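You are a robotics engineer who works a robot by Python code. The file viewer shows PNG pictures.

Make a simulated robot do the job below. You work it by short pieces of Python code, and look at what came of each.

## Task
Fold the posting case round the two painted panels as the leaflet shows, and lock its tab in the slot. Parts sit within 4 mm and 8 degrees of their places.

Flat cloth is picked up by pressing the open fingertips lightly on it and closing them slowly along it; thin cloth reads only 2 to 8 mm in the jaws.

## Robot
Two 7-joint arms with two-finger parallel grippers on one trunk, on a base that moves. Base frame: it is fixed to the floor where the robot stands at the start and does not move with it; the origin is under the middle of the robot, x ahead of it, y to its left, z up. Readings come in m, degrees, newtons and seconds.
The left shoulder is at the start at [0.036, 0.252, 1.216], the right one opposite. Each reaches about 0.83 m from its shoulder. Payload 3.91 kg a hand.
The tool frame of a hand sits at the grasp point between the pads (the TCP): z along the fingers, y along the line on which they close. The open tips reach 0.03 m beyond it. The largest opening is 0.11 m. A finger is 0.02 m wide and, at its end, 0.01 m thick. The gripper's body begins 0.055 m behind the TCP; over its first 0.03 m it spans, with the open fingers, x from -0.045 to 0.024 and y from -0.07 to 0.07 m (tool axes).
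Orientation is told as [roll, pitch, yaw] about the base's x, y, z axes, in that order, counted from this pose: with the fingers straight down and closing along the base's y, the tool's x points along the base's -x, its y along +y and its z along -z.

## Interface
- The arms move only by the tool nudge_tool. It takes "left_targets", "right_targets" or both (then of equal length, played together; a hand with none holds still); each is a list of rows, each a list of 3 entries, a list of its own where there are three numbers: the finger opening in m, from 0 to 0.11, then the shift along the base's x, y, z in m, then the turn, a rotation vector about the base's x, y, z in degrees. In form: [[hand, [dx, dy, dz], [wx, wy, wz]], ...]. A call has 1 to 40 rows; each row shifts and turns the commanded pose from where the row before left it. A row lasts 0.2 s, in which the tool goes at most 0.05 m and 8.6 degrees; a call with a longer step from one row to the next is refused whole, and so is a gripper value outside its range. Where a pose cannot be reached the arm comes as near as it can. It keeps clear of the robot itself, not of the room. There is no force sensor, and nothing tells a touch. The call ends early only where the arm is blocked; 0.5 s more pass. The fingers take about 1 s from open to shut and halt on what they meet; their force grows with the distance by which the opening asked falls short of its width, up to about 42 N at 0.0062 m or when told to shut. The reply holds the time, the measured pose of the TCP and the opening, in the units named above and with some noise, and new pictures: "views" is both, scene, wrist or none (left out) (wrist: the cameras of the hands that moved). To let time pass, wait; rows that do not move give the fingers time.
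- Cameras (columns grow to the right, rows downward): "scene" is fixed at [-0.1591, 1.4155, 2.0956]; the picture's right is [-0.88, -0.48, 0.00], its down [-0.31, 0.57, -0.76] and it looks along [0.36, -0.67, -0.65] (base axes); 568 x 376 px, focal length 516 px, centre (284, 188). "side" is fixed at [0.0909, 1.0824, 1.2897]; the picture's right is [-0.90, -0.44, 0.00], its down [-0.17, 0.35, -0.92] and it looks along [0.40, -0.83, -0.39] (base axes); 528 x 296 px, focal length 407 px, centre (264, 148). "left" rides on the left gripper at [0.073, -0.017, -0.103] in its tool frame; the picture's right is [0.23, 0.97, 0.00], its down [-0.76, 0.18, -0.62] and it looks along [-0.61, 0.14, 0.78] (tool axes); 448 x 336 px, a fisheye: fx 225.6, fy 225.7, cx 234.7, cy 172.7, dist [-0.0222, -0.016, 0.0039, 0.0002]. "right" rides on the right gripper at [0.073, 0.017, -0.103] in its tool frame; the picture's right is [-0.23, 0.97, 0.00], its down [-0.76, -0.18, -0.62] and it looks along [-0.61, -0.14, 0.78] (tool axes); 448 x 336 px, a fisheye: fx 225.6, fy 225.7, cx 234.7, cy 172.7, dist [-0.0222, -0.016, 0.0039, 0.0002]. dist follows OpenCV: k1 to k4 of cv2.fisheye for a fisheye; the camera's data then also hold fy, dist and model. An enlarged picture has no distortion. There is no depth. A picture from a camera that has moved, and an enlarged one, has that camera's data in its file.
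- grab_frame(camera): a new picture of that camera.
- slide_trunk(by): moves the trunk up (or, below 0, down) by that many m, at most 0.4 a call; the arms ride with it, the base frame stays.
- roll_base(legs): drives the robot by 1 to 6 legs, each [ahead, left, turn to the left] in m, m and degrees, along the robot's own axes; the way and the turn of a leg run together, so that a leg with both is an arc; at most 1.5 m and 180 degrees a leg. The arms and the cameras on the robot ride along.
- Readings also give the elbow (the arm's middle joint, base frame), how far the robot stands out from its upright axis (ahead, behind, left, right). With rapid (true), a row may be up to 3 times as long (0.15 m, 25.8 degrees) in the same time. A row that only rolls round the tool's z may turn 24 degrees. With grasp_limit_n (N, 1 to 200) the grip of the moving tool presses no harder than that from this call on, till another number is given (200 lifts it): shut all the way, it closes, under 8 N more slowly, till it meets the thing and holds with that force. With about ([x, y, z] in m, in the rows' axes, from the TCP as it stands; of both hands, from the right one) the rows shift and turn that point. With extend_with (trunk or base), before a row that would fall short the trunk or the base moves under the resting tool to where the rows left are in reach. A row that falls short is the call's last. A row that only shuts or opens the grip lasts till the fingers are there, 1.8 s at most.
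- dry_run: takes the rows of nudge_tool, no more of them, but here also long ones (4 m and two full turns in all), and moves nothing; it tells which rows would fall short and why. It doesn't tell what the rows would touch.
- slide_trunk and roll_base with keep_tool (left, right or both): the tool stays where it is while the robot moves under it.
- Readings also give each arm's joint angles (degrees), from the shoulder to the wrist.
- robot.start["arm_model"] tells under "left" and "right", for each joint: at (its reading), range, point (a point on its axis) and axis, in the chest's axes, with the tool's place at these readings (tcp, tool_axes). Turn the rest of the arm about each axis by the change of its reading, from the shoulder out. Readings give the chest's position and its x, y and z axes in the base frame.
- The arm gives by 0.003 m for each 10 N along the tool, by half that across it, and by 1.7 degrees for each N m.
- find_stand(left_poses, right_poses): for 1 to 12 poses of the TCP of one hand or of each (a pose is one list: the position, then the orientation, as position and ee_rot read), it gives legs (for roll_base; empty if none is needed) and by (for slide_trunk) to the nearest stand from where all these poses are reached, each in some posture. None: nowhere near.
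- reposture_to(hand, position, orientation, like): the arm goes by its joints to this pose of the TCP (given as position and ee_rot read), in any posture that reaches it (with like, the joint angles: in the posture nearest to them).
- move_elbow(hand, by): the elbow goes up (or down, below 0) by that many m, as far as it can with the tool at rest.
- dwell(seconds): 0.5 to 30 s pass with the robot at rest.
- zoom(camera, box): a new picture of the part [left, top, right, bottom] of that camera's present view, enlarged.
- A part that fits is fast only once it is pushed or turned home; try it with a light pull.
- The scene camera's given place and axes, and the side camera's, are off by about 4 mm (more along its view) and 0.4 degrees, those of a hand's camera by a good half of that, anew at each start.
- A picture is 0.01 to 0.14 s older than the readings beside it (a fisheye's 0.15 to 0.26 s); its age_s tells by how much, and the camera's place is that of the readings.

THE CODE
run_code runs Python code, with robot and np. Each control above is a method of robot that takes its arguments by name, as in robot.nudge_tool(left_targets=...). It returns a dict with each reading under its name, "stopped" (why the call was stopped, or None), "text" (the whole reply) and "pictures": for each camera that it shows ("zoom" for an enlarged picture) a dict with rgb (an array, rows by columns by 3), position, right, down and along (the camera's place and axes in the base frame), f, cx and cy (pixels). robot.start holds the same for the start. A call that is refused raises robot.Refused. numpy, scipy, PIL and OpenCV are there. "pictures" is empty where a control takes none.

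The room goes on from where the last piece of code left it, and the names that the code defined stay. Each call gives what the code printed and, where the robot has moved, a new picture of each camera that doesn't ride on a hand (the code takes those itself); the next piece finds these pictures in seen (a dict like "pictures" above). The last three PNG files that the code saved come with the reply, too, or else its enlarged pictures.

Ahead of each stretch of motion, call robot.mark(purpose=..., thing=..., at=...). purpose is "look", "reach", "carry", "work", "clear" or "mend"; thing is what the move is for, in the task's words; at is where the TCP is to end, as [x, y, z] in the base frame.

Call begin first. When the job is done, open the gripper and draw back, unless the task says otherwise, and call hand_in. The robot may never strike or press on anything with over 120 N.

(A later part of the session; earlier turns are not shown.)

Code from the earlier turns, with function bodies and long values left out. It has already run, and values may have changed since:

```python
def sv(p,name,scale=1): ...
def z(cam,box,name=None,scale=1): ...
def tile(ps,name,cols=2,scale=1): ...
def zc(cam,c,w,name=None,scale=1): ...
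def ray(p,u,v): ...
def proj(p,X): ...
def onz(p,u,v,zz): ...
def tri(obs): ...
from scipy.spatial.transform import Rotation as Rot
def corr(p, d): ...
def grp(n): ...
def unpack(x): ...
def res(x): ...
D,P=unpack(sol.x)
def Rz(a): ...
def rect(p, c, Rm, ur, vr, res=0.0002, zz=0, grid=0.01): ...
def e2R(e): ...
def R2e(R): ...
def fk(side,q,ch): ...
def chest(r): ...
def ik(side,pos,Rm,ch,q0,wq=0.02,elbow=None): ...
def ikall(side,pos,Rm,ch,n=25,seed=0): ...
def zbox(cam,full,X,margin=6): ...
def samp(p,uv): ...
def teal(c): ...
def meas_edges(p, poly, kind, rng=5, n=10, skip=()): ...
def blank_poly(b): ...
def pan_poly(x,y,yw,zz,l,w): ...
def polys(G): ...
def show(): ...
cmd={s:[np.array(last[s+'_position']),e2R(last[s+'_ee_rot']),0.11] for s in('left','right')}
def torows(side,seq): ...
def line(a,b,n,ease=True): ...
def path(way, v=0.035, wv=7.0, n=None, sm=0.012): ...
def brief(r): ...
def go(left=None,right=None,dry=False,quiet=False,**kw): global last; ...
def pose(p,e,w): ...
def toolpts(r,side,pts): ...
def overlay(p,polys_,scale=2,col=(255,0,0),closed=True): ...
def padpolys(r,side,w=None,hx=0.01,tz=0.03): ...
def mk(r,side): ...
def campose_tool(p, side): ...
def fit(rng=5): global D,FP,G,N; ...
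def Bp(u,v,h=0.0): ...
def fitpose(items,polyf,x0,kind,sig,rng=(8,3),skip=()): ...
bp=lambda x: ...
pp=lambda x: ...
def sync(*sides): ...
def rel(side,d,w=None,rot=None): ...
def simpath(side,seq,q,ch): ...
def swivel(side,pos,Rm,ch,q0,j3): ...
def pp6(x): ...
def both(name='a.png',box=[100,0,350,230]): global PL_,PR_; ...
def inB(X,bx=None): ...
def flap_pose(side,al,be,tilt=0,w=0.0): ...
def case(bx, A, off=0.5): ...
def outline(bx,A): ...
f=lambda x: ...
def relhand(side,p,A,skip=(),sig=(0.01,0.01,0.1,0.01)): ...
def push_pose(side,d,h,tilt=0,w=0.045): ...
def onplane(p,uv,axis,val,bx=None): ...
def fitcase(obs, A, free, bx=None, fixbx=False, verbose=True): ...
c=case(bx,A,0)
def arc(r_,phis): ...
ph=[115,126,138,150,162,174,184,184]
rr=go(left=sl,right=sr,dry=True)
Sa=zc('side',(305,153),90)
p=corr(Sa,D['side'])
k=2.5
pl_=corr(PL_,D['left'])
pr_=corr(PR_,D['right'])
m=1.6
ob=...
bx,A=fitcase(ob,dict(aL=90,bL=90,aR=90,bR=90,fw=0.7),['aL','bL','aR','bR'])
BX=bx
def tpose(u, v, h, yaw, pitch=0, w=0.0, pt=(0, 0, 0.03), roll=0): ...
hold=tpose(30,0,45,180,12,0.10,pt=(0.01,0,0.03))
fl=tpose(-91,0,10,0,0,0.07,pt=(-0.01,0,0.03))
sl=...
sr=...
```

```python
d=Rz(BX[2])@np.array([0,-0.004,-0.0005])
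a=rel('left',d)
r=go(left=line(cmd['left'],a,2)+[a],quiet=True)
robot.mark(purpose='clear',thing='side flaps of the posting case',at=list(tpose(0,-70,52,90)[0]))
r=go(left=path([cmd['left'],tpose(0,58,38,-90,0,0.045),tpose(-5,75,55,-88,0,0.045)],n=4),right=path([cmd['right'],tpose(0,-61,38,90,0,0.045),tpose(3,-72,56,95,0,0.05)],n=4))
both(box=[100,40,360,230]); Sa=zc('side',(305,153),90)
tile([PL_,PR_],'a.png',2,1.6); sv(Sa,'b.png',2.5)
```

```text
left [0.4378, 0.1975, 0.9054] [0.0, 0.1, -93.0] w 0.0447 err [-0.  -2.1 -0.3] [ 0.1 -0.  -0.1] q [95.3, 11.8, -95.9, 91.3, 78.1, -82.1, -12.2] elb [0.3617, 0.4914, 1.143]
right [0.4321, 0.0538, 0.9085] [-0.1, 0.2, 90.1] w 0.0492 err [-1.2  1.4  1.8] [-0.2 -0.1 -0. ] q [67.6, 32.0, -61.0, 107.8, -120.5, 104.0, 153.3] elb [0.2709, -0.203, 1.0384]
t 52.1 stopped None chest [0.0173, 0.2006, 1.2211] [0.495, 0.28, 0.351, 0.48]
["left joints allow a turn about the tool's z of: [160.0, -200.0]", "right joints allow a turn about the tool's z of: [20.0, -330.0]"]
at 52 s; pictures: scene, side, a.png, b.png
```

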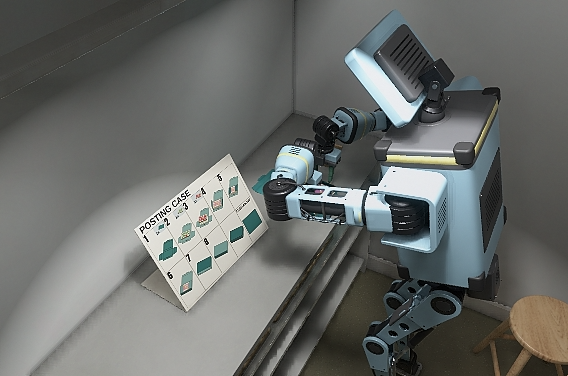

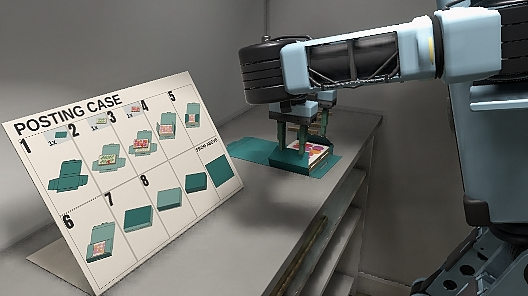

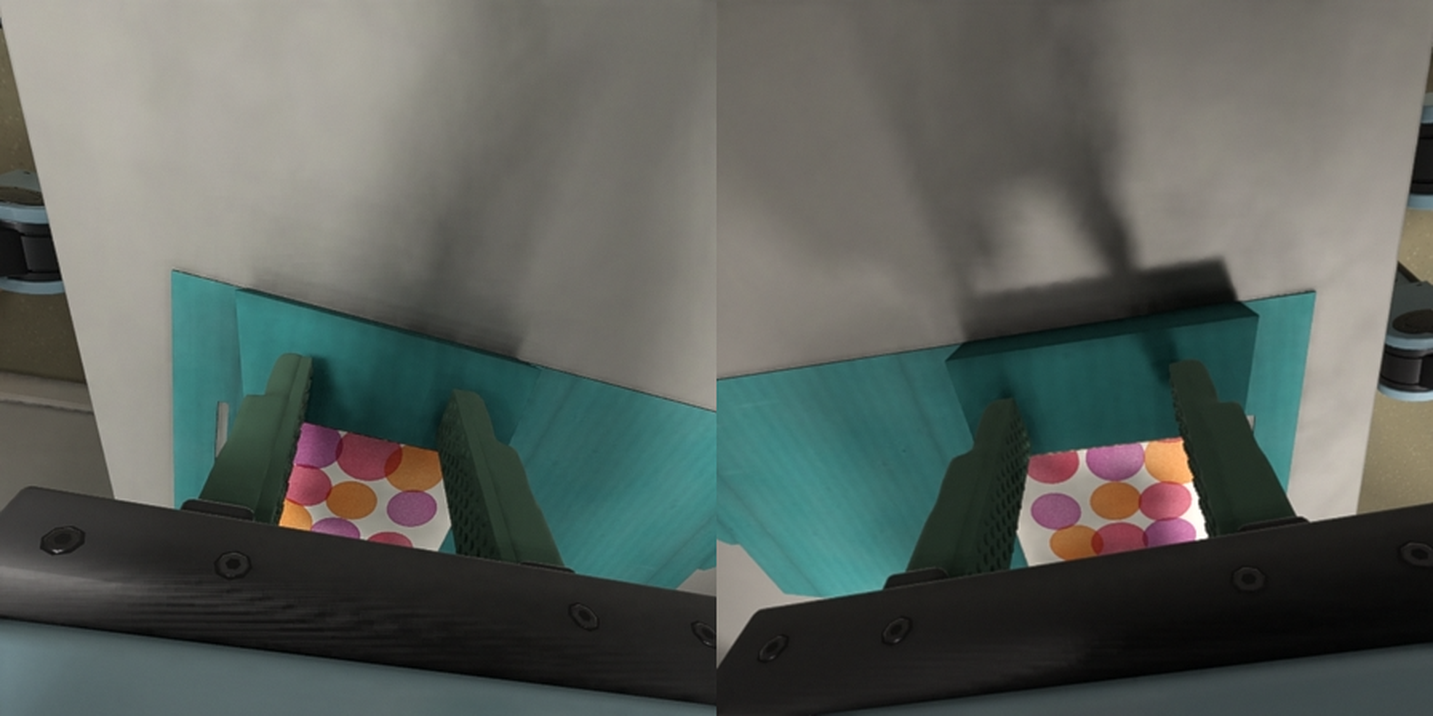

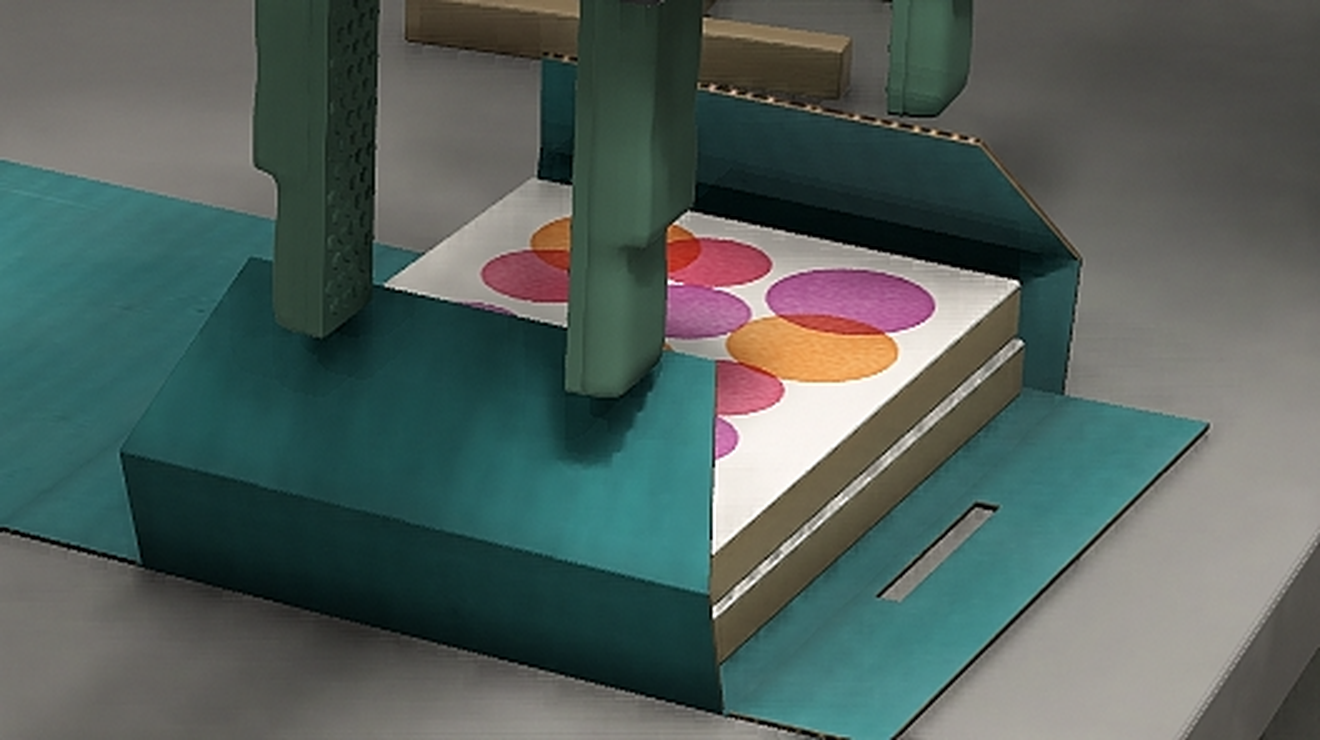

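```python
p=corr(Sa,D['side']); k=2.5; pl_=corr(PL_,D['left']); pr_=corr(PR_,D['right']); m=1.6
ob=[(p,'fR',1,(979/k,141/k),0),(p,'fR',2,(542/k,57/k),0),(p,'wR',1,(1081/k,259/k),-0.5),(p,'wL',1,(709/k,595/k),-0.5),(p,'wL',2,(121/k,452/k),-0.5),(p,'fL',1,(716/k,361/k),-0.5),(p,'fL',2,(249/k,257/k),-0.5),(p,'fw',1,(1210/k,424/k),0.5),(p,'wL',0,(722/k,710/k),-0.5),(p,'wL',3,(142/k,565/k),-0.5),
 (pl_,'fw',2,(173/m,270/m),0.5),(pl_,'wL',1,(235/m,291/m),-0.5),(pl_,'wL',2,(539/m,368/m),-0.5),
 (pr_,'fw',1,((1315-717)/m,291/m),0.5),(pr_,'wR',1,((1258-717)/m,315/m),-0.5),(pr_,'wR',2,((946-717)/m,360/m),-0.5),(pr_,'wR',0,((1237-717)/m,301/m),-0.5),(pr_,'wR',3,((962-717)/m,344/m),-0.5)]
bx,A=fitcase(ob,dict(aL=80,bL=60,aR=80,bR=60,fw=0.7),['aL','bL','aR','bR'])
c=case(bx,A,0); print(inB(c['fL'][1]),inB(c['fR'][1]))
Sb=zc('side',(305,153),90)
print(np.abs(Sb['rgb'].astype(int)-Sa['rgb']).mean())
```

```text
[0.4364 0.1236] -4.691675758899687 {'aL': 72.5, 'bL': 57.4, 'aR': 81.6, 'bR': 48.2, 'fw': 0.7} res [-0.5  0.4 -0.8 -1.  -0.9  0.1 -0.8  0.9 -0.7  0.9 -0.5  0.1  0.2  0.2 -1.2  0.4 -0.4  2.9 -0.2  2.1 -1.3  3.7 -0.4  1.1 -1.3  1.4 -0.4  1.2 -0.1
 -0.5  0.8 -0.7  0.7  0.1  2.9 -1.8]
[[-45.7212  59.4234  57.6778]] [[-45.3745 -57.2179  58.7074]]
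0.7968430077805078
at 52 s; pictures: 159_zoom.png
```

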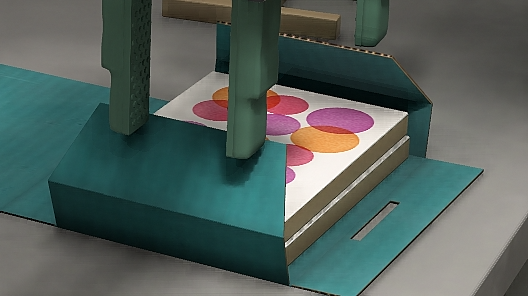

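```python
BX=np.array([0.4364,0.1240,np.radians(-4.85)])
hold0=tpose(38,0,64,180,12,0.11,pt=(0.01,0,0.03))
fl=tpose(-91,0,8,0,0,0.07,pt=(-0.01,0,0.03))
sl=path([cmd['left'],tpose(-45,125,64,-65,0,0.06),tpose(-120,70,52,-15,0,0.07),tpose(-108,5,26,0,0,0.07),fl],v=0.03,wv=7)
sr=path([cmd['right'],tpose(6,-76,70,100,0,0.06),tpose(14,-70,76,125,0,0.08),tpose(25,-25,76,172,9,0.11),tpose(38,0,70,180,12,0.11,pt=(0.01,0,0.03)),hold0],n=len(sl))
rr=go(left=sl,right=sr,dry=True); assert 'every row' in rr['text']
robot.mark(purpose='reach',thing='front wall of the posting case',at=list(fl[0]))
r=go(left=sl,right=sr)
both(box=[100,40,360,230]); Sa=zc('side',(305,153),90)
tile([PL_,PR_],'a.png',2,1.6); sv(Sa,'b.png',2.5)
```

```text
dry 17 every row is in reach
left [0.3365, 0.1311, 0.8568] [0.2, 0.0, -5.1] w 0.0694 err [ 0.7 -1.4 -1.9] [ 0.2 -0.  -0.2] q [82.4, 2.6, -94.9, 96.6, 64.9, -87.4, 90.5] elb [0.3373, 0.4381, 1.0746]
right [0.4691, 0.1218, 0.9148] [-0.1, -11.8, 175.3] w 0.1092 err [-1.6  0.7 -1.3] [ 0.1 -0.2  0.1] q [80.8, 19.2, -71.5, 84.4, -104.6, 100.9, 66.2] elb [0.3311, -0.1339, 1.08]
t 56.1 stopped None chest [0.017, 0.2005, 1.2216] [0.59, 0.28, 0.313, 0.41]
["left joints allow a turn about the tool's z of: [270.0, -110.0]", "right joints allow a turn about the tool's z of: [110.0, -240.0]"]
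at 56 s; pictures: scene, side, a.png, b.png
```

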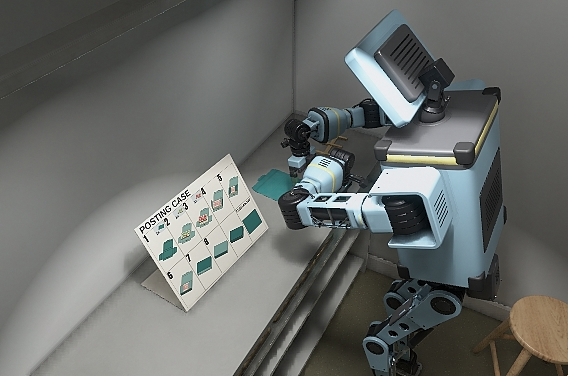

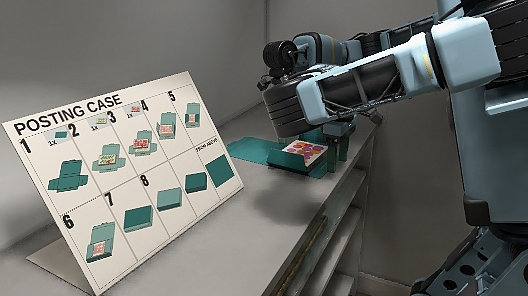

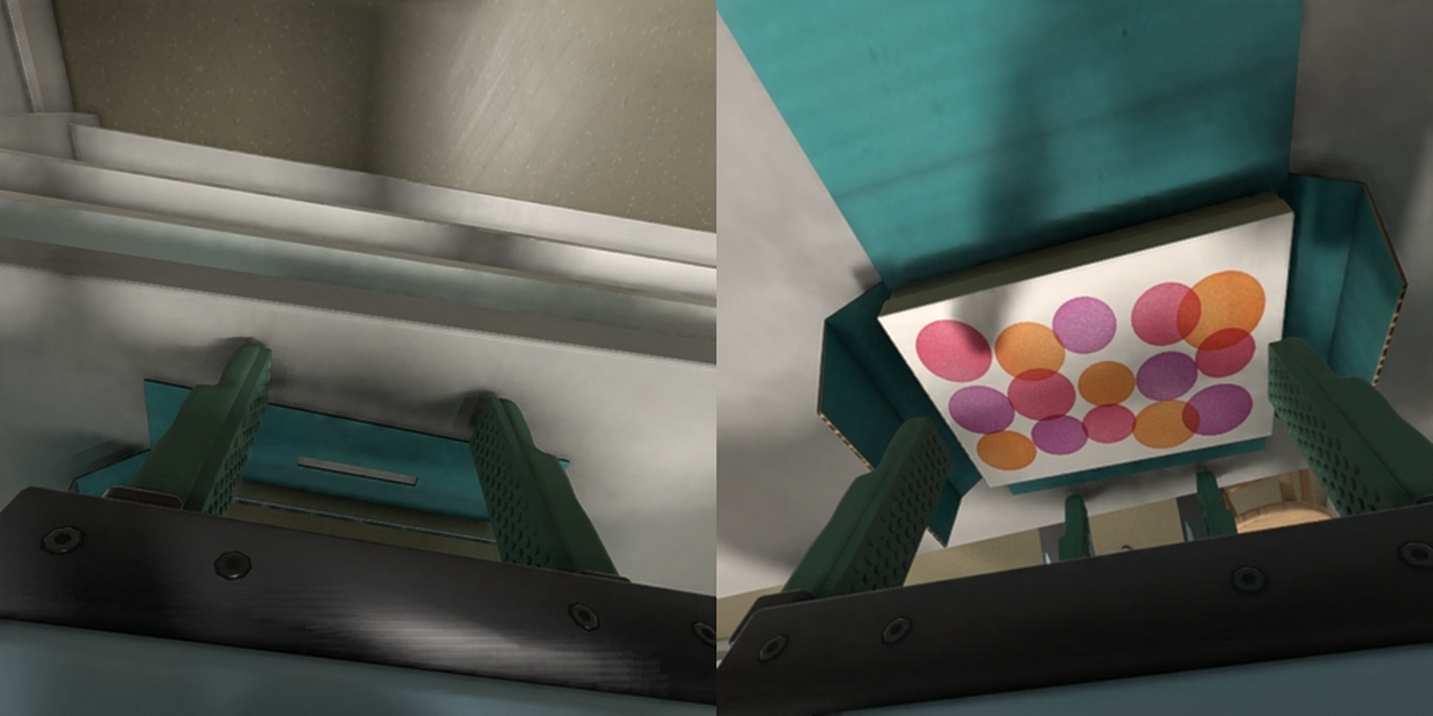

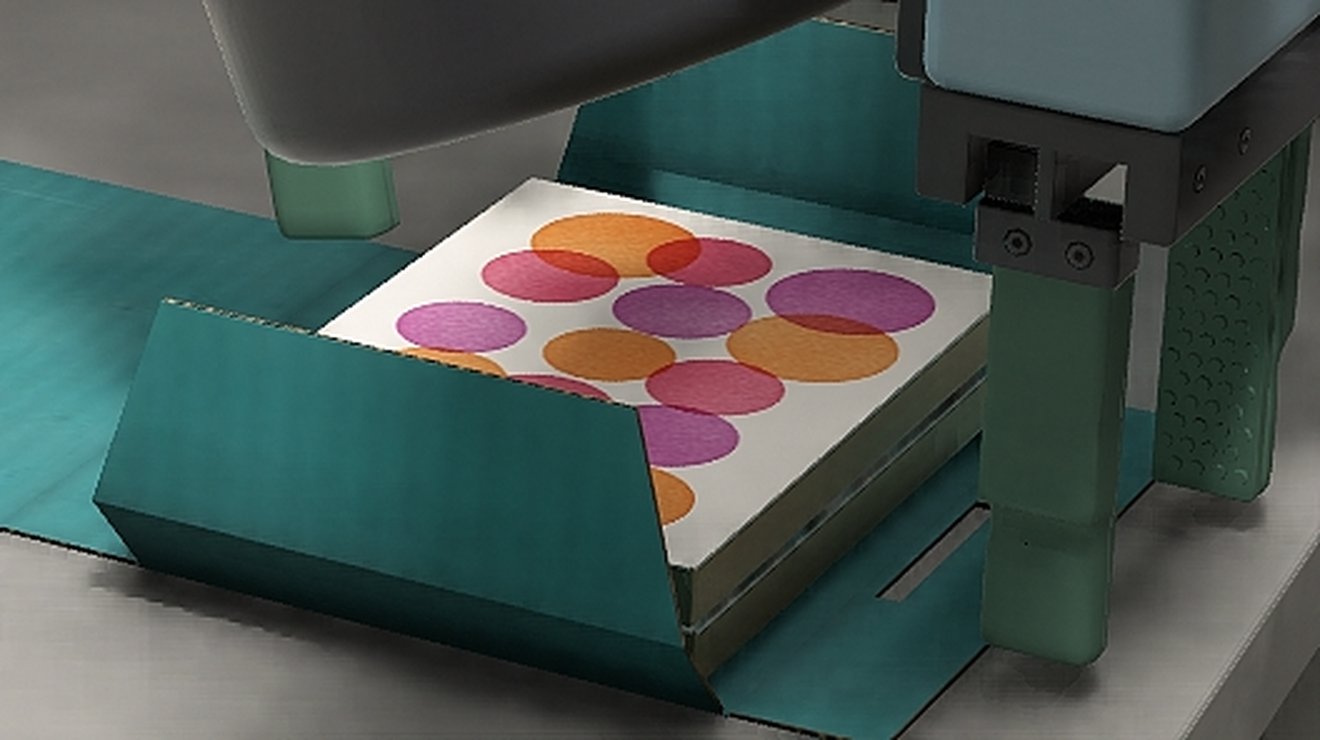

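```python
p=corr(Sa,D['side']); k=2.5; pl_=corr(PL_,D['left']); pr_=corr(PR_,D['right']); m=1.6
ob=[(p,'wL',1,(683/k,646/k),-0.5),(p,'wL',2,(92/k,498/k),-0.5),(p,'fL',1,(637/k,409/k),-0.5),(p,'fL',2,(161/k,301/k),-0.5),(p,'wL',0,(722/k,710/k),-0.5),(p,'wL',3,(142/k,565/k),-0.5),
 (pl_,'fw',1,(144/m,379/m),0.5),
 (pr_,'wR',3,((1290-717)/m,174/m),0.5),(pr_,'wR',2,((1365-717)/m,183/m),0),(pr_,'fR',2,((1406-717)/m,282/m),0),(pr_,'wL',3,((884-717)/m,283/m),0.5),(pr_,'wL',2,((825-717)/m,319/m),0),(pr_,'fL',2,((819-717)/m,412/m),0),(pr_,'fL',1,((945-717)/m,545/m),0)]
bx,A=fitcase(ob,dict(aL=50,bL=50,aR=50,bR=50,fw=0.7),['aL','bL','aR','bR'])
c=case(bx,A,0); print(inB(c['fL'][1]),inB(c['fR'][1]))
r=robot.dwell(seconds=2); last=r
Sb=zc('side',(305,153),90)
print(np.abs(Sb['rgb'].astype(int)-Sa['rgb']).mean())
PRb=z('right',[100,40,360,230])
tile([overlay(corr(Sb,D['side']),[case(bx,A,-0.5)[k] for k in('wL','fL','wR','fR')],1.6),overlay(corr(PRb,D['right']),[c[k] for k in('wL','fL','wR','fR')],1.6)],'a.png',2)
```

```text
[0.4369 0.1226] -4.719568807772066 {'aL': 48.9, 'bL': 45.7, 'aR': 53.7, 'bR': 41.1, 'fw': 0.7} res [-1.1  0.5 -0.3  1.2 -1.6 -0.3 -0.7 -0.4 -0.8  2.2 -0.2  1.5 -2.   2.4 -1.4  0.2  1.   0.   0.2  1.4  1.4 -0.8  1.5  1.   0.9  1.1  1.3  2.3]
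[[-45.1563  91.273   61.2952]] [[-44.7387 -92.1959  62.7343]]
3.6695182398307398
at 58 s; pictures: scene, side, a.png
```

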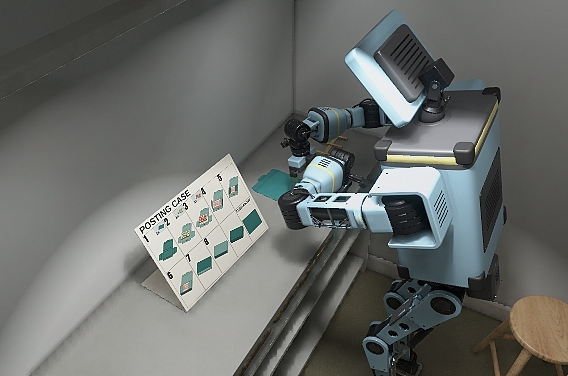

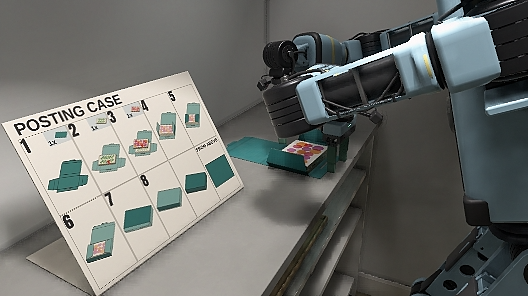

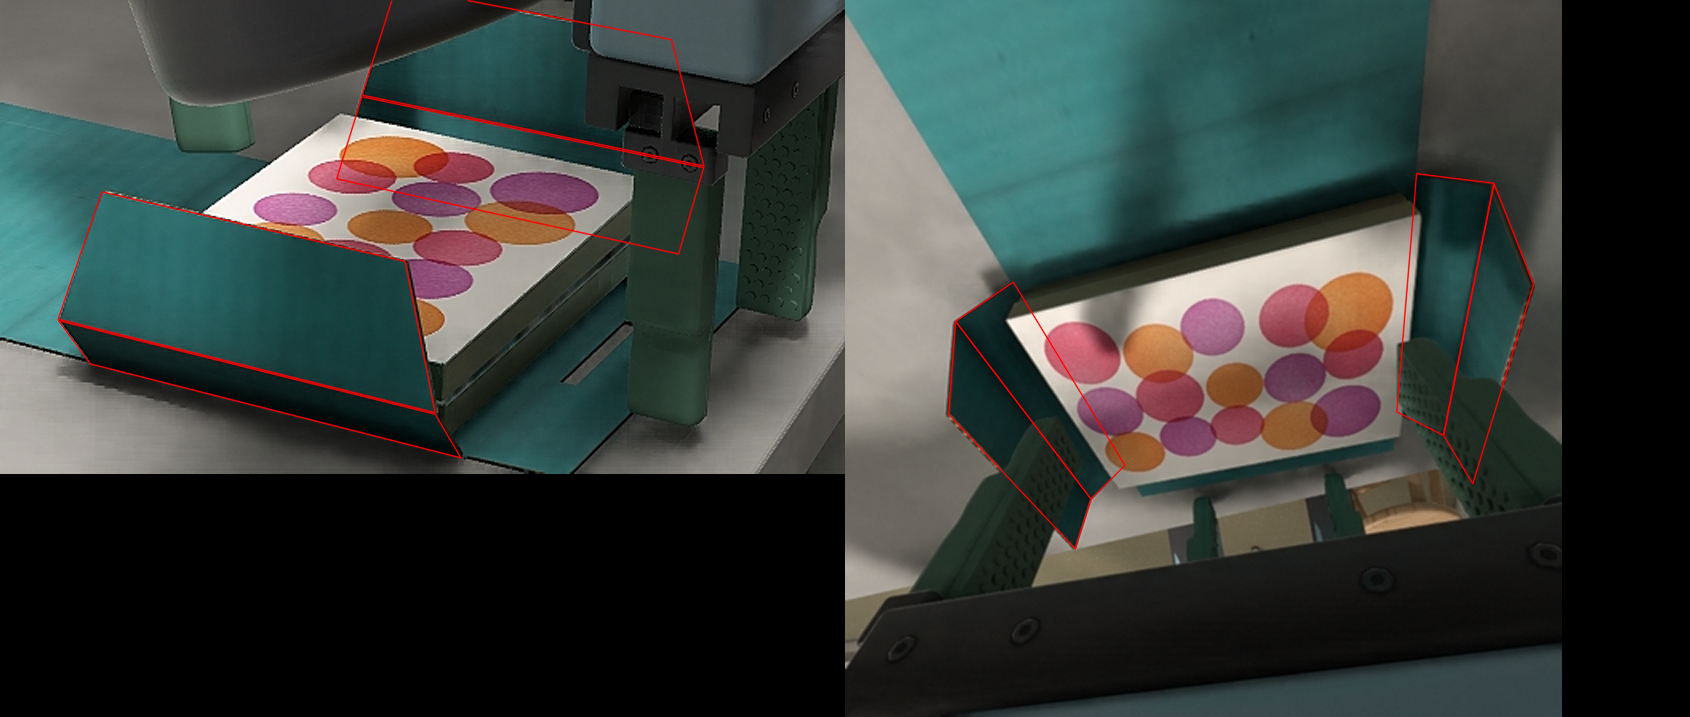

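```python
BX=np.array([0.4367,0.1235,np.radians(-4.8)])
hold=tpose(32,0,20.5,180,12,0.10,pt=(0.01,0,0.03)); h1=tpose(32,0,28,180,12,0.10,pt=(0.01,0,0.03))
fl=tpose(-90.5,0,0.5,0,0,0.07,pt=(-0.01,0,0.03))
sr=line(cmd['right'],h1,4)+line(h1,hold,3); sl=line(cmd['left'],fl,7)
test=[tpose(-87+28*(1-np.cos(np.radians(a))),0,24*np.sin(np.radians(a)),0,-a/7,0.07,pt=(-0.01,0,0.03)) for a in(20,40,60,80,100,110)]
rr=go(left=sl+test,right=sr,dry=True); assert 'every row' in rr['text']
robot.mark(purpose='reach',thing='front wall of the posting case',at=list(fl[0]))
r=go(left=sl,right=sr)
PL_=z('left',[140,90,330,230]); Sa=zc('side',(336,168),30); Sb=zc('side',(310,158),80)
tile([PL_],'a.png',1,2.2); tile([Sa,Sb],'b.png',1,2)
```

```text
dry 13 every row is in reach
left [0.3365, 0.1304, 0.8505] [0.2, 0.0, -5.1] w 0.0694 err [-0.1 -1.5 -0.7] [ 0.2 -0.  -0.3] q [81.8, 2.5, -95.2, 95.5, 64.3, -86.7, 89.8] elb [0.3398, 0.4371, 1.0708]
right [0.4647, 0.122, 0.8768] [0.1, -11.8, 175.0] w 0.1001 err [-0.4  0.9  4.2] [-0.1 -0.2 -0.2] q [77.8, 18.9, -73.5, 82.6, -107.4, 97.2, 64.9] elb [0.3221, -0.1332, 1.0632]
t 60.1 stopped None chest [0.0165, 0.2004, 1.2217] [0.585, 0.28, 0.313, 0.407]
["left joints allow a turn about the tool's z of: [270.0, -110.0]", "right joints allow a turn about the tool's z of: [110.0, -230.0]"]
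at 60 s; pictures: scene, side, a.png, b.png
```

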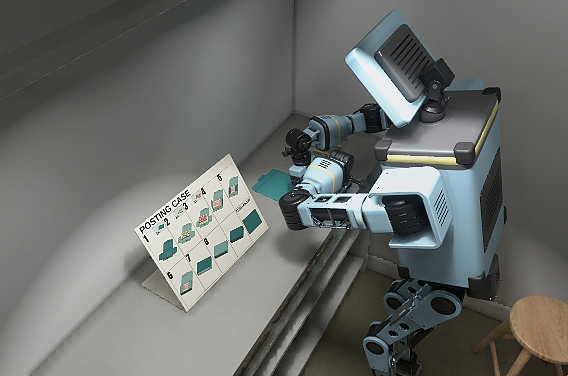

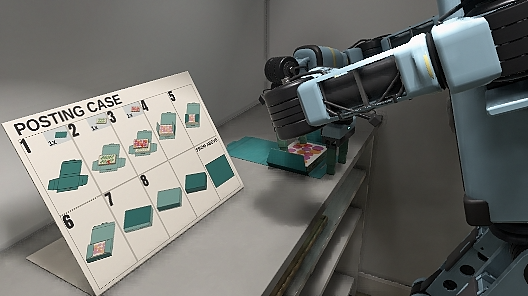

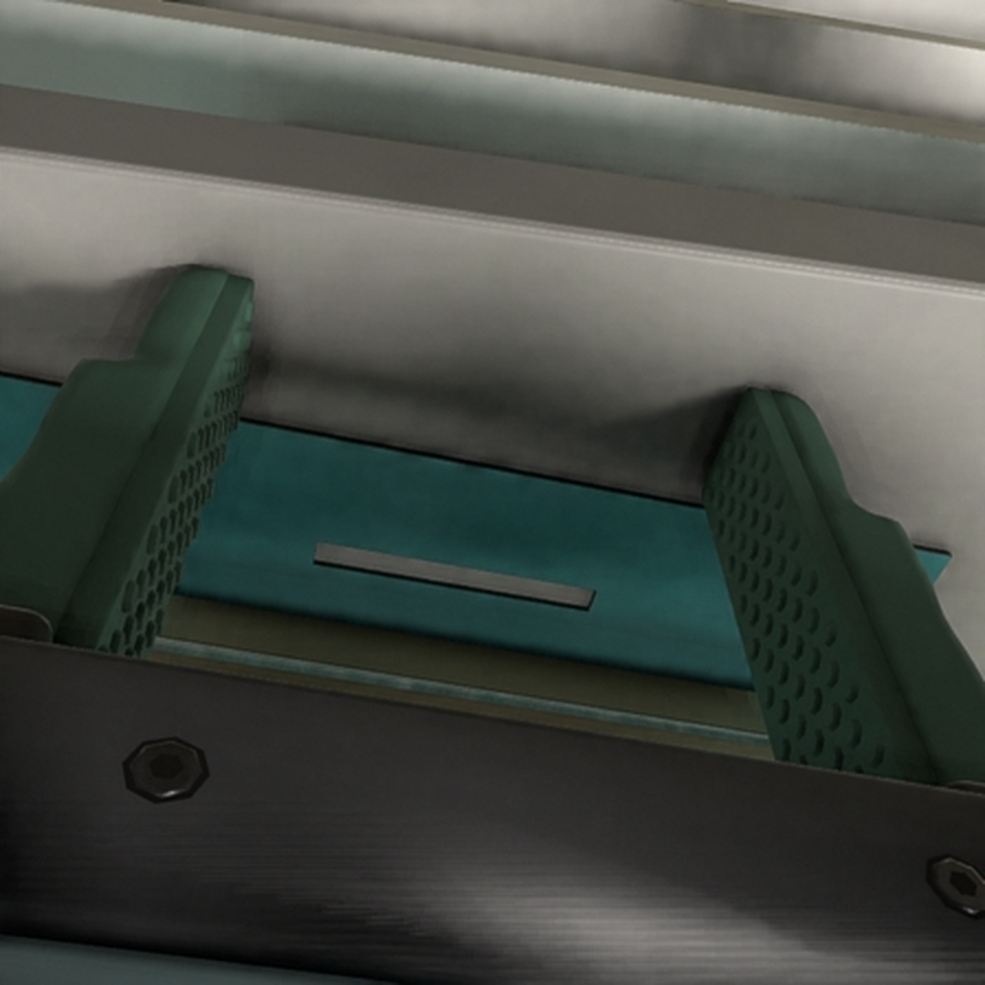

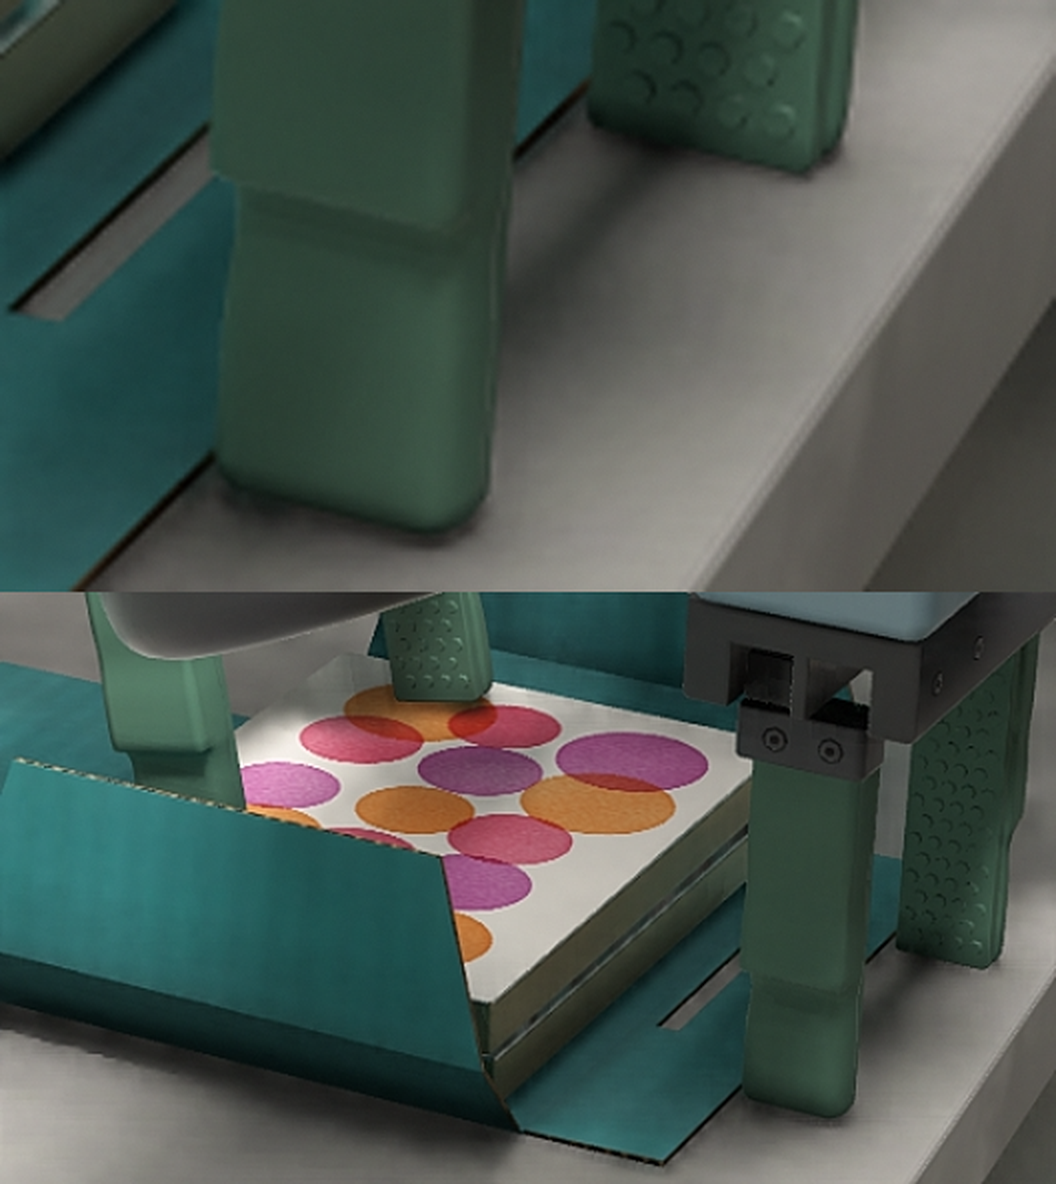

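```python
pl_=corr(PL_,D['left'])
tipL=toolpts(last,'left',[-0.01,0,0.03])[0]
e=[onz(pl_,u/2.2,v/2.2,tipL[2]+0.0013) for u,v in((245,420),(700,508))]
print(inB(e),inB(tipL))
gap=inB(e)[:,0].mean()-inB(tipL)[0,0]; print('gap',gap)
assert 1.5<gap<5
p0,R0_=cmd['left'][0].copy(),cmd['left'][1].copy(); cor0=p0+R0_@[-0.01,0,0.03]
def fwpose(d,h,tilt=0,w=0.07):
    R=Rot.from_rotvec(Rz(BX[2])[:,1]*np.radians(-tilt)).as_matrix()@R0_
    return (cor0+Rz(BX[2])@[(gap+d)/1000,0,h/1000]-R@[-0.01,0,0.03],R,w)
ab=[(-1,-0.6),(2.0,-0.5),(4.0,-0.3),(4.5,2),(5.0,5.5),(6.0,9.5),(8.0,13.5),(11,17)]
robot.mark(purpose='work',thing='front wall of the posting case',at=list(fwpose(37,21,15)[0]))
r=go(left=[fwpose(*x) for x in ab])
PL_=z('left',[140,90,330,230]); Sb=zc('side',(310,158),80)
tile([PL_,Sb],'a.png',2,1.6)
```

```text
[[-88.3704 -35.222    1.1002]
 [-88.0723  36.1023   1.1002]] [[-90.4256  -1.4564  -0.1998]]
gap 2.2041973815122162
left [0.3505, 0.1294, 0.8668] [0.2, 0.0, -5.1] w 0.0694 err [ 0.8 -1.4 -1.4] [ 0.2 -0.  -0.3] q [83.4, 2.4, -93.3, 94.7, 66.1, -88.0, 88.3] elb [0.3416, 0.4388, 1.0807]
right [0.4651, 0.1223, 0.8768] [-0.1, -11.6, 175.0] w 0.1001 err [0.  1.2 4.2] [ 0.1 -0.4 -0.2] q [77.8, 19.0, -73.5, 82.8, -107.5, 97.0, 65.1] elb [0.3221, -0.1332, 1.0632]
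t 62.1 stopped None chest [0.0168, 0.2005, 1.2216] [0.585, 0.28, 0.313, 0.407]
["left joints allow a turn about the tool's z of: [260.0, -110.0]"]
at 62 s; pictures: scene, side, a.png
```

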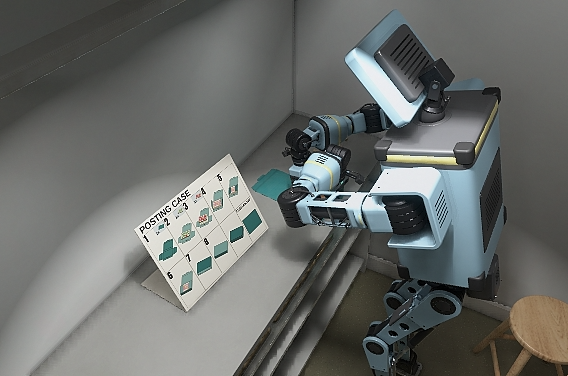

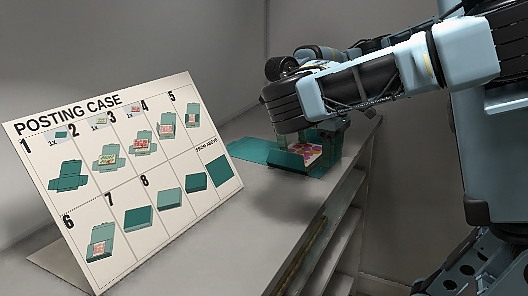

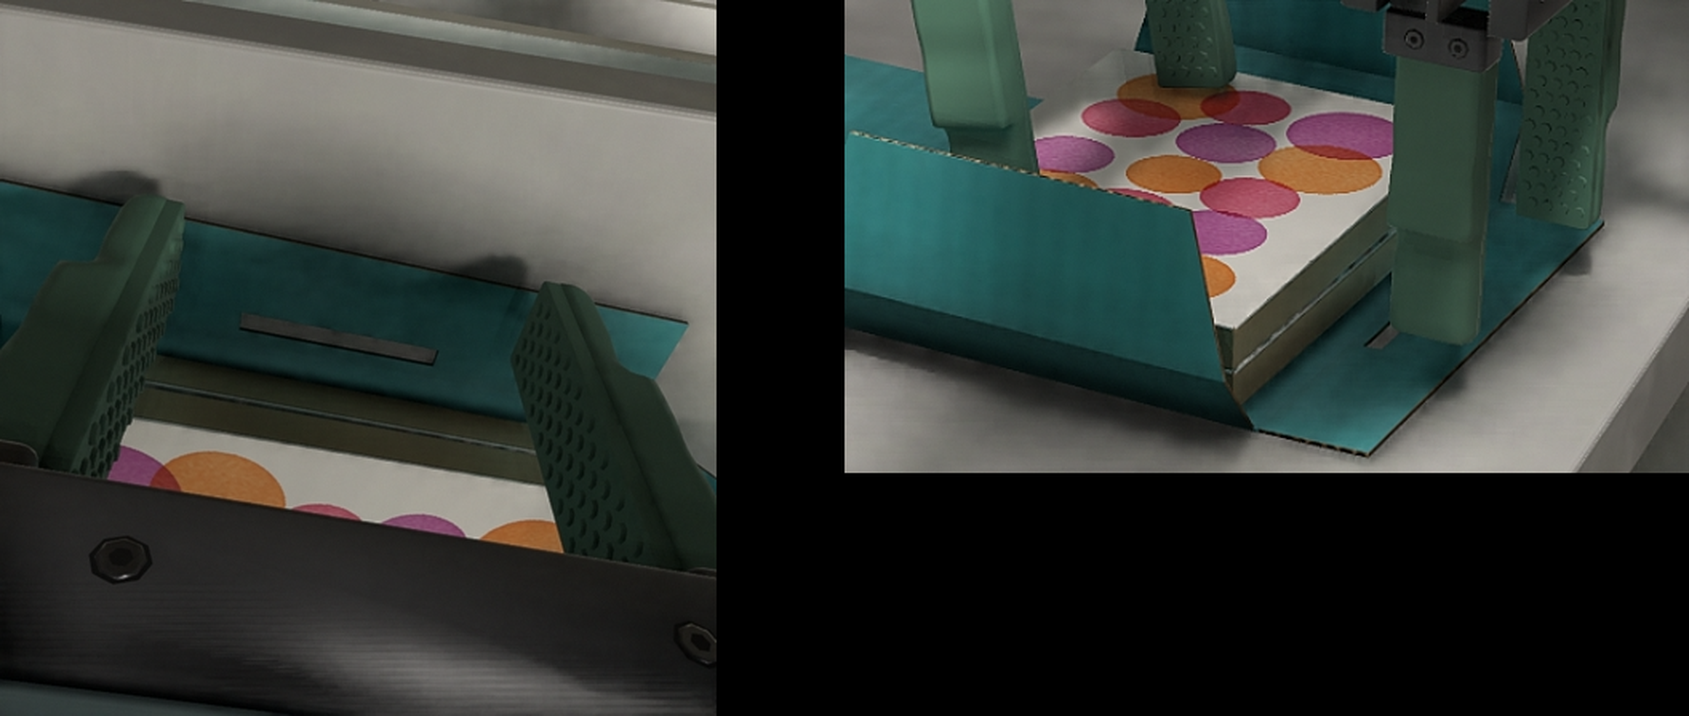

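```python
Sa=zc('side',(316,174),30); Sc_=zc('side',(336,160),30)
PR_=z('right',[100,40,360,230])
old=dict(aL=48.9,bL=45.7,aR=53.7,bR=41.1,fw=0.7)
cc=case(BX,old)
tile([overlay(corr(s,D['side']),[cc['fw'],cc['slot'],cc['wL']],2) for s in(Sa,Sc_)],'a.png',1)
tile([overlay(corr(PL_,D['left']),[cc['fw'],cc['slot']],1.7),overlay(corr(PR_,D['right']),[cc['bw'],cc['wL'],cc['wR']],1.7)],'b.png',2)
```

```text
at 62 s; pictures: a.png, b.png
```

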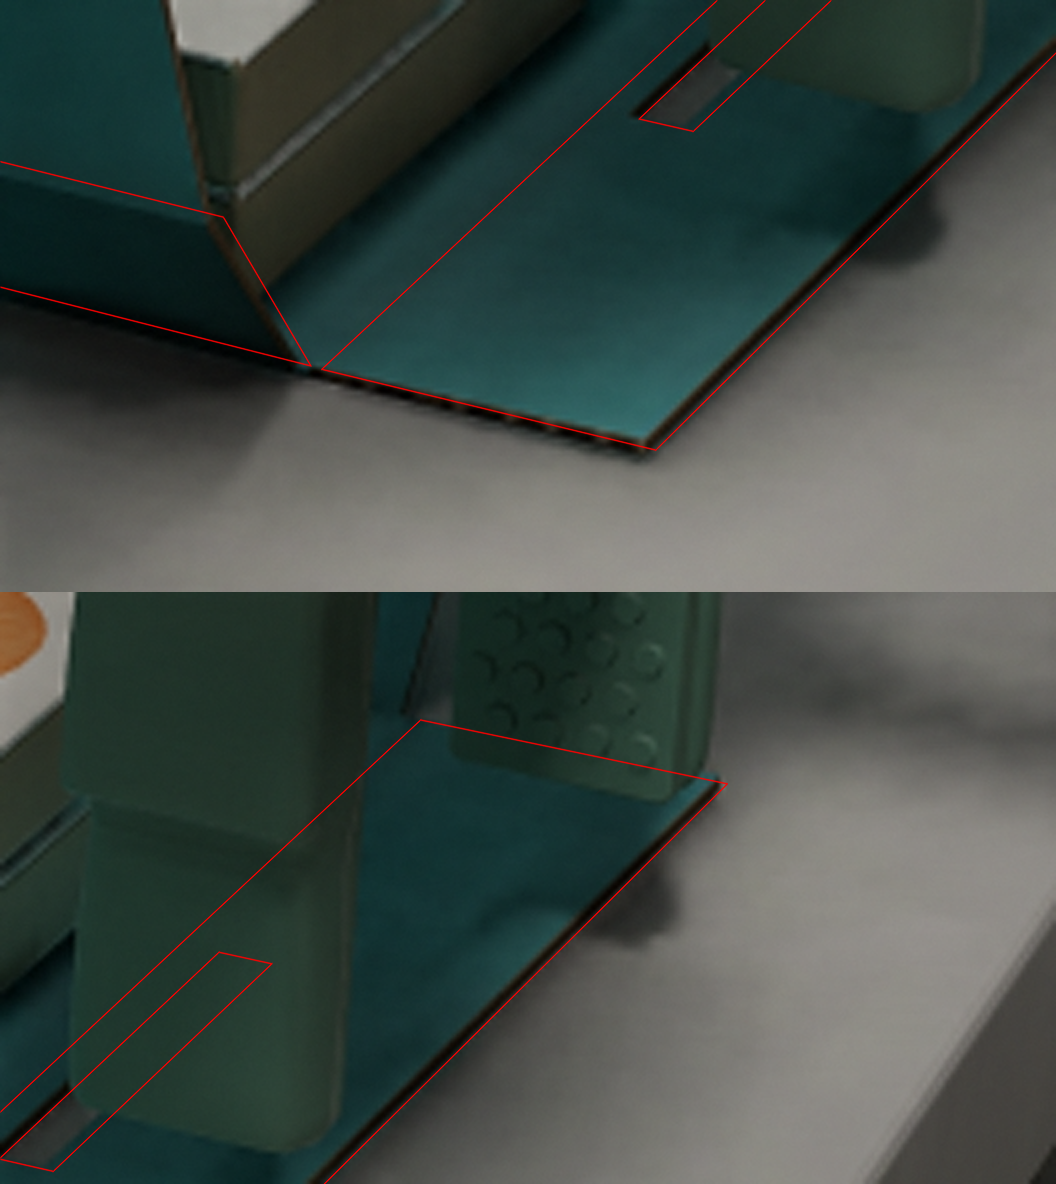

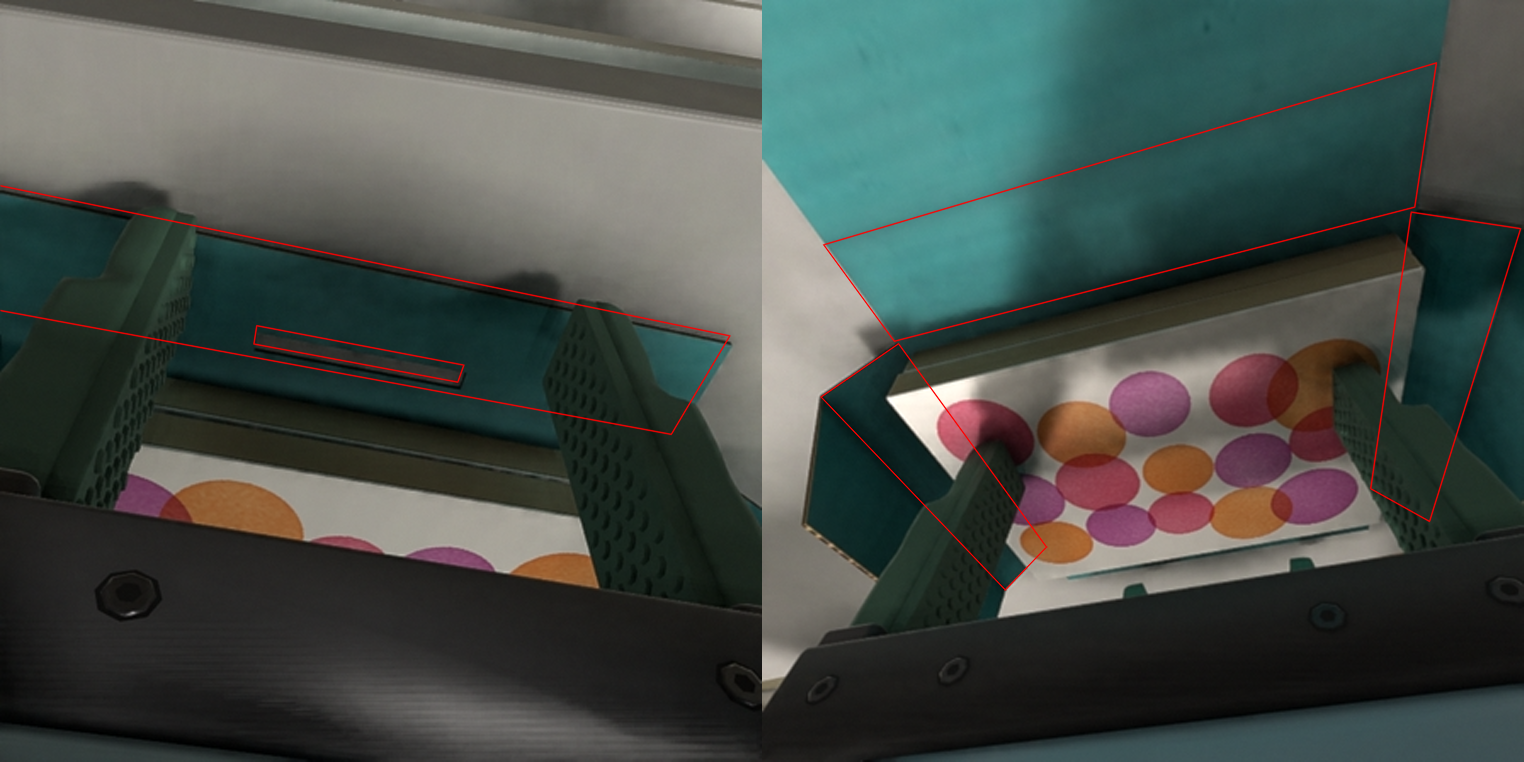

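```python
robot.mark(purpose='mend',thing='front wall of the posting case',at=list(fwpose(0,0)[0]))
sl=[fwpose(4,14),fwpose(-1.5,8,-1),fwpose(-2.5,3,-2),fwpose(-2.2,0,-2),fwpose(-1,-1.0,-2),fwpose(2,-1.0,-2),fwpose(5,-1.0,-2),fwpose(7,-0.9,-2)]
sr=line(cmd['right'],rel('right',[0,0,-0.002]),3)
r=go(left=sl,right=sr)
PL_=z('left',[140,90,330,230]); Sa=zc('side',(333,166),30)
tile([overlay(corr(PL_,D['left']),[cc['fw']],1.6),overlay(corr(Sa,D['side']),[cc['fw']],1.8)],'a.png',2)
print(inB(toolpts(last,'left',[-0.01,0,0.03])),inB(cmd['left'][0]+cmd['left'][1]@[-0.01,0,0.03]))
```

```text
left [0.3426, 0.1308, 0.8504] [0.1, 2.6, -4.9] w 0.0694 err [-4.2 -0.3 -0.2] [ 0.2  0.6 -0.1] q [82.1, 2.3, -94.4, 92.9, 67.4, -86.5, 87.5] elb [0.3357, 0.4344, 1.0734]
right [0.4655, 0.1224, 0.8764] [-0.1, -11.5, 175.0] w 0.1001 err [0.4 1.3 5.8] [ 0.1 -0.5 -0.2] q [77.9, 18.9, -73.5, 82.6, -107.6, 97.0, 64.8] elb [0.3219, -0.1309, 1.0643]
t 64.1 stopped None chest [0.0162, 0.2014, 1.221] [0.585, 0.28, 0.312, 0.407]
["left joints allow a turn about the tool's z of: [260.0, -110.0]", "right joints allow a turn about the tool's z of: [120.0, -180.0]"]
[[-85.7519  -0.5624  -0.7227]] [[-81.2958  -0.      -0.4   ]]
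at 64 s; pictures: scene, side, a.png
```

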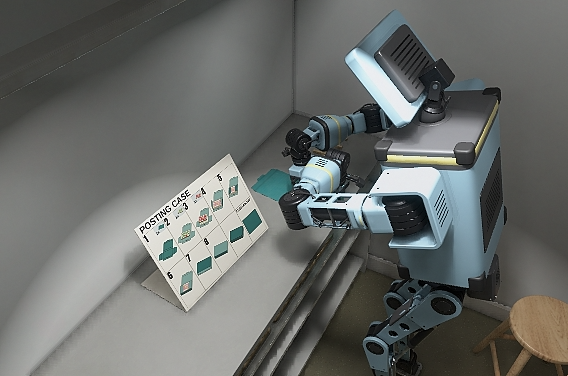

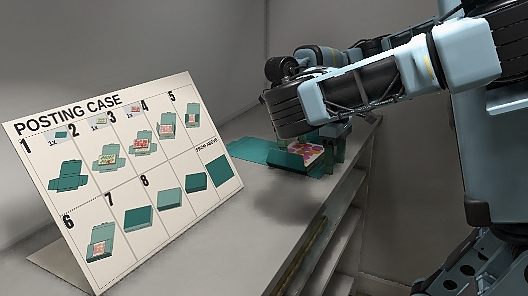

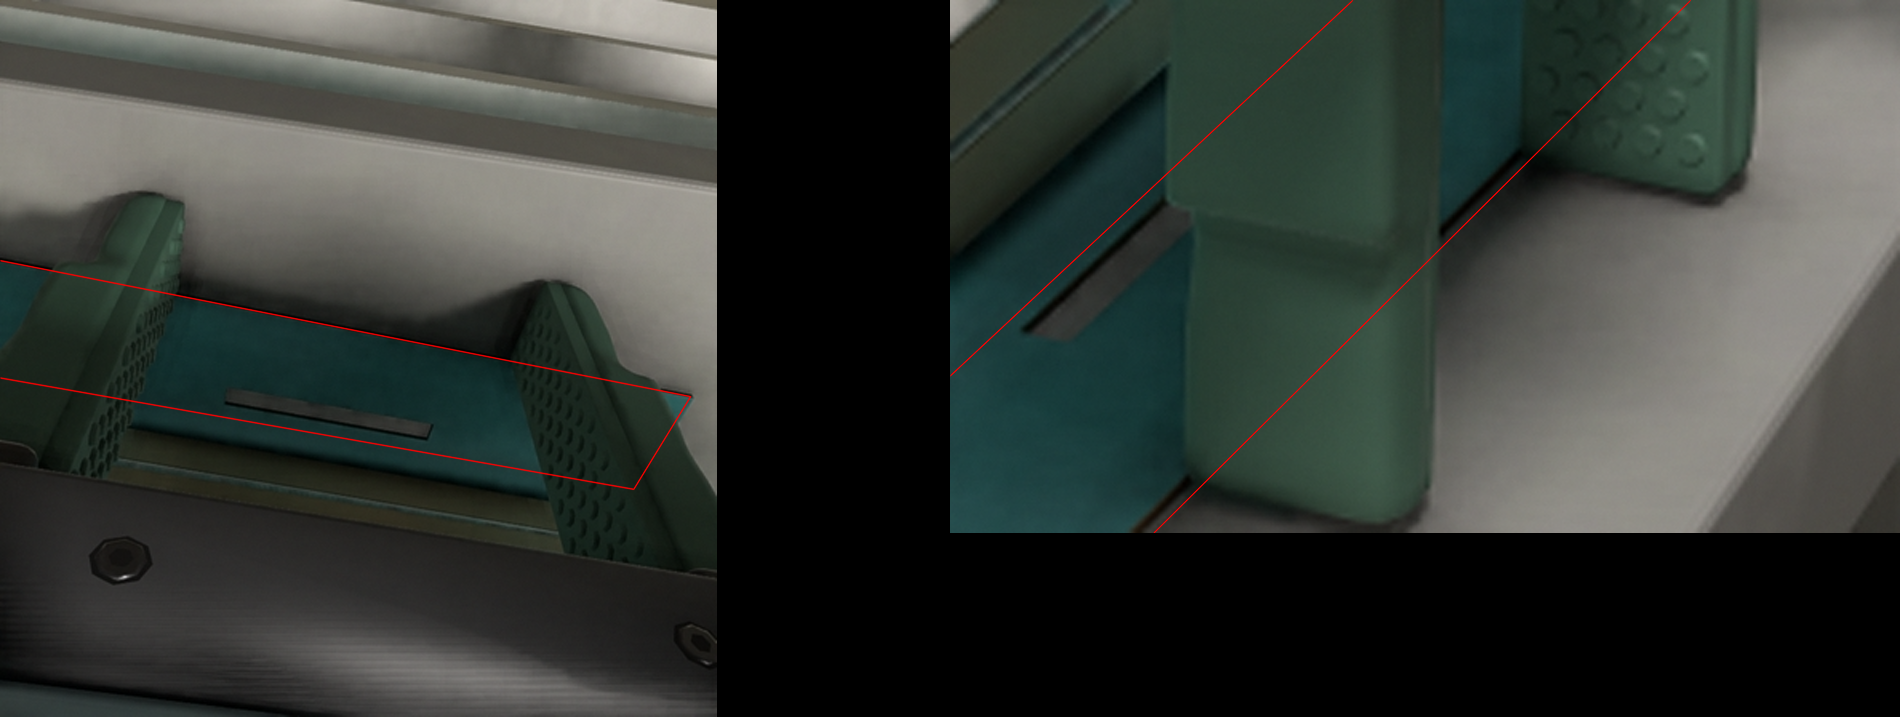

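```python
ab=[(7.5,1.5),(8.1,4.5),(9.2,8),(11,11.5)]
robot.mark(purpose='work',thing='front wall of the posting case',at=list(fwpose(37,21,15)[0]))
r=go(left=[fwpose(d,h,t) for (d,h),t in zip(ab,(-2,-1,0,1))])
PL_=z('left',[140,90,330,230]); Sa=zc('side',(325,163),45)
tile([overlay(corr(PL_,D['left']),[],1.6),overlay(corr(Sa,D['side']),[],1.8)],'a.png',2)
print(inB(toolpts(last,'left',[-0.01,0,0.03])),inB(cmd['left'][0]+cmd['left'][1]@[-0.01,0,0.03]))
```

```text
left [0.3496, 0.1301, 0.8617] [0.1, -0.9, -4.8] w 0.0694 err [ 0.4 -0.7 -0.8] [0.1 0.1 0. ] q [83.5, 2.3, -94.3, 94.8, 65.1, -87.1, 89.4] elb [0.3423, 0.4367, 1.0788]
right [0.4664, 0.1222, 0.8761] [-0.1, -11.5, 175.0] w 0.1001 err [1.3 1.1 5.5] [ 0.1 -0.5 -0.2] q [77.9, 18.9, -73.5, 82.5, -107.6, 97.0, 64.8] elb [0.3219, -0.1309, 1.0643]
t 65.2 stopped None chest [0.0166, 0.2012, 1.2214] [0.586, 0.28, 0.312, 0.407]
["left joints allow a turn about the tool's z of: [260.0, -110.0]"]
[[-76.8768  -0.6591  11.1608]] [[-77.2958   0.      12.    ]]
at 65 s; pictures: scene, side, a.png
```

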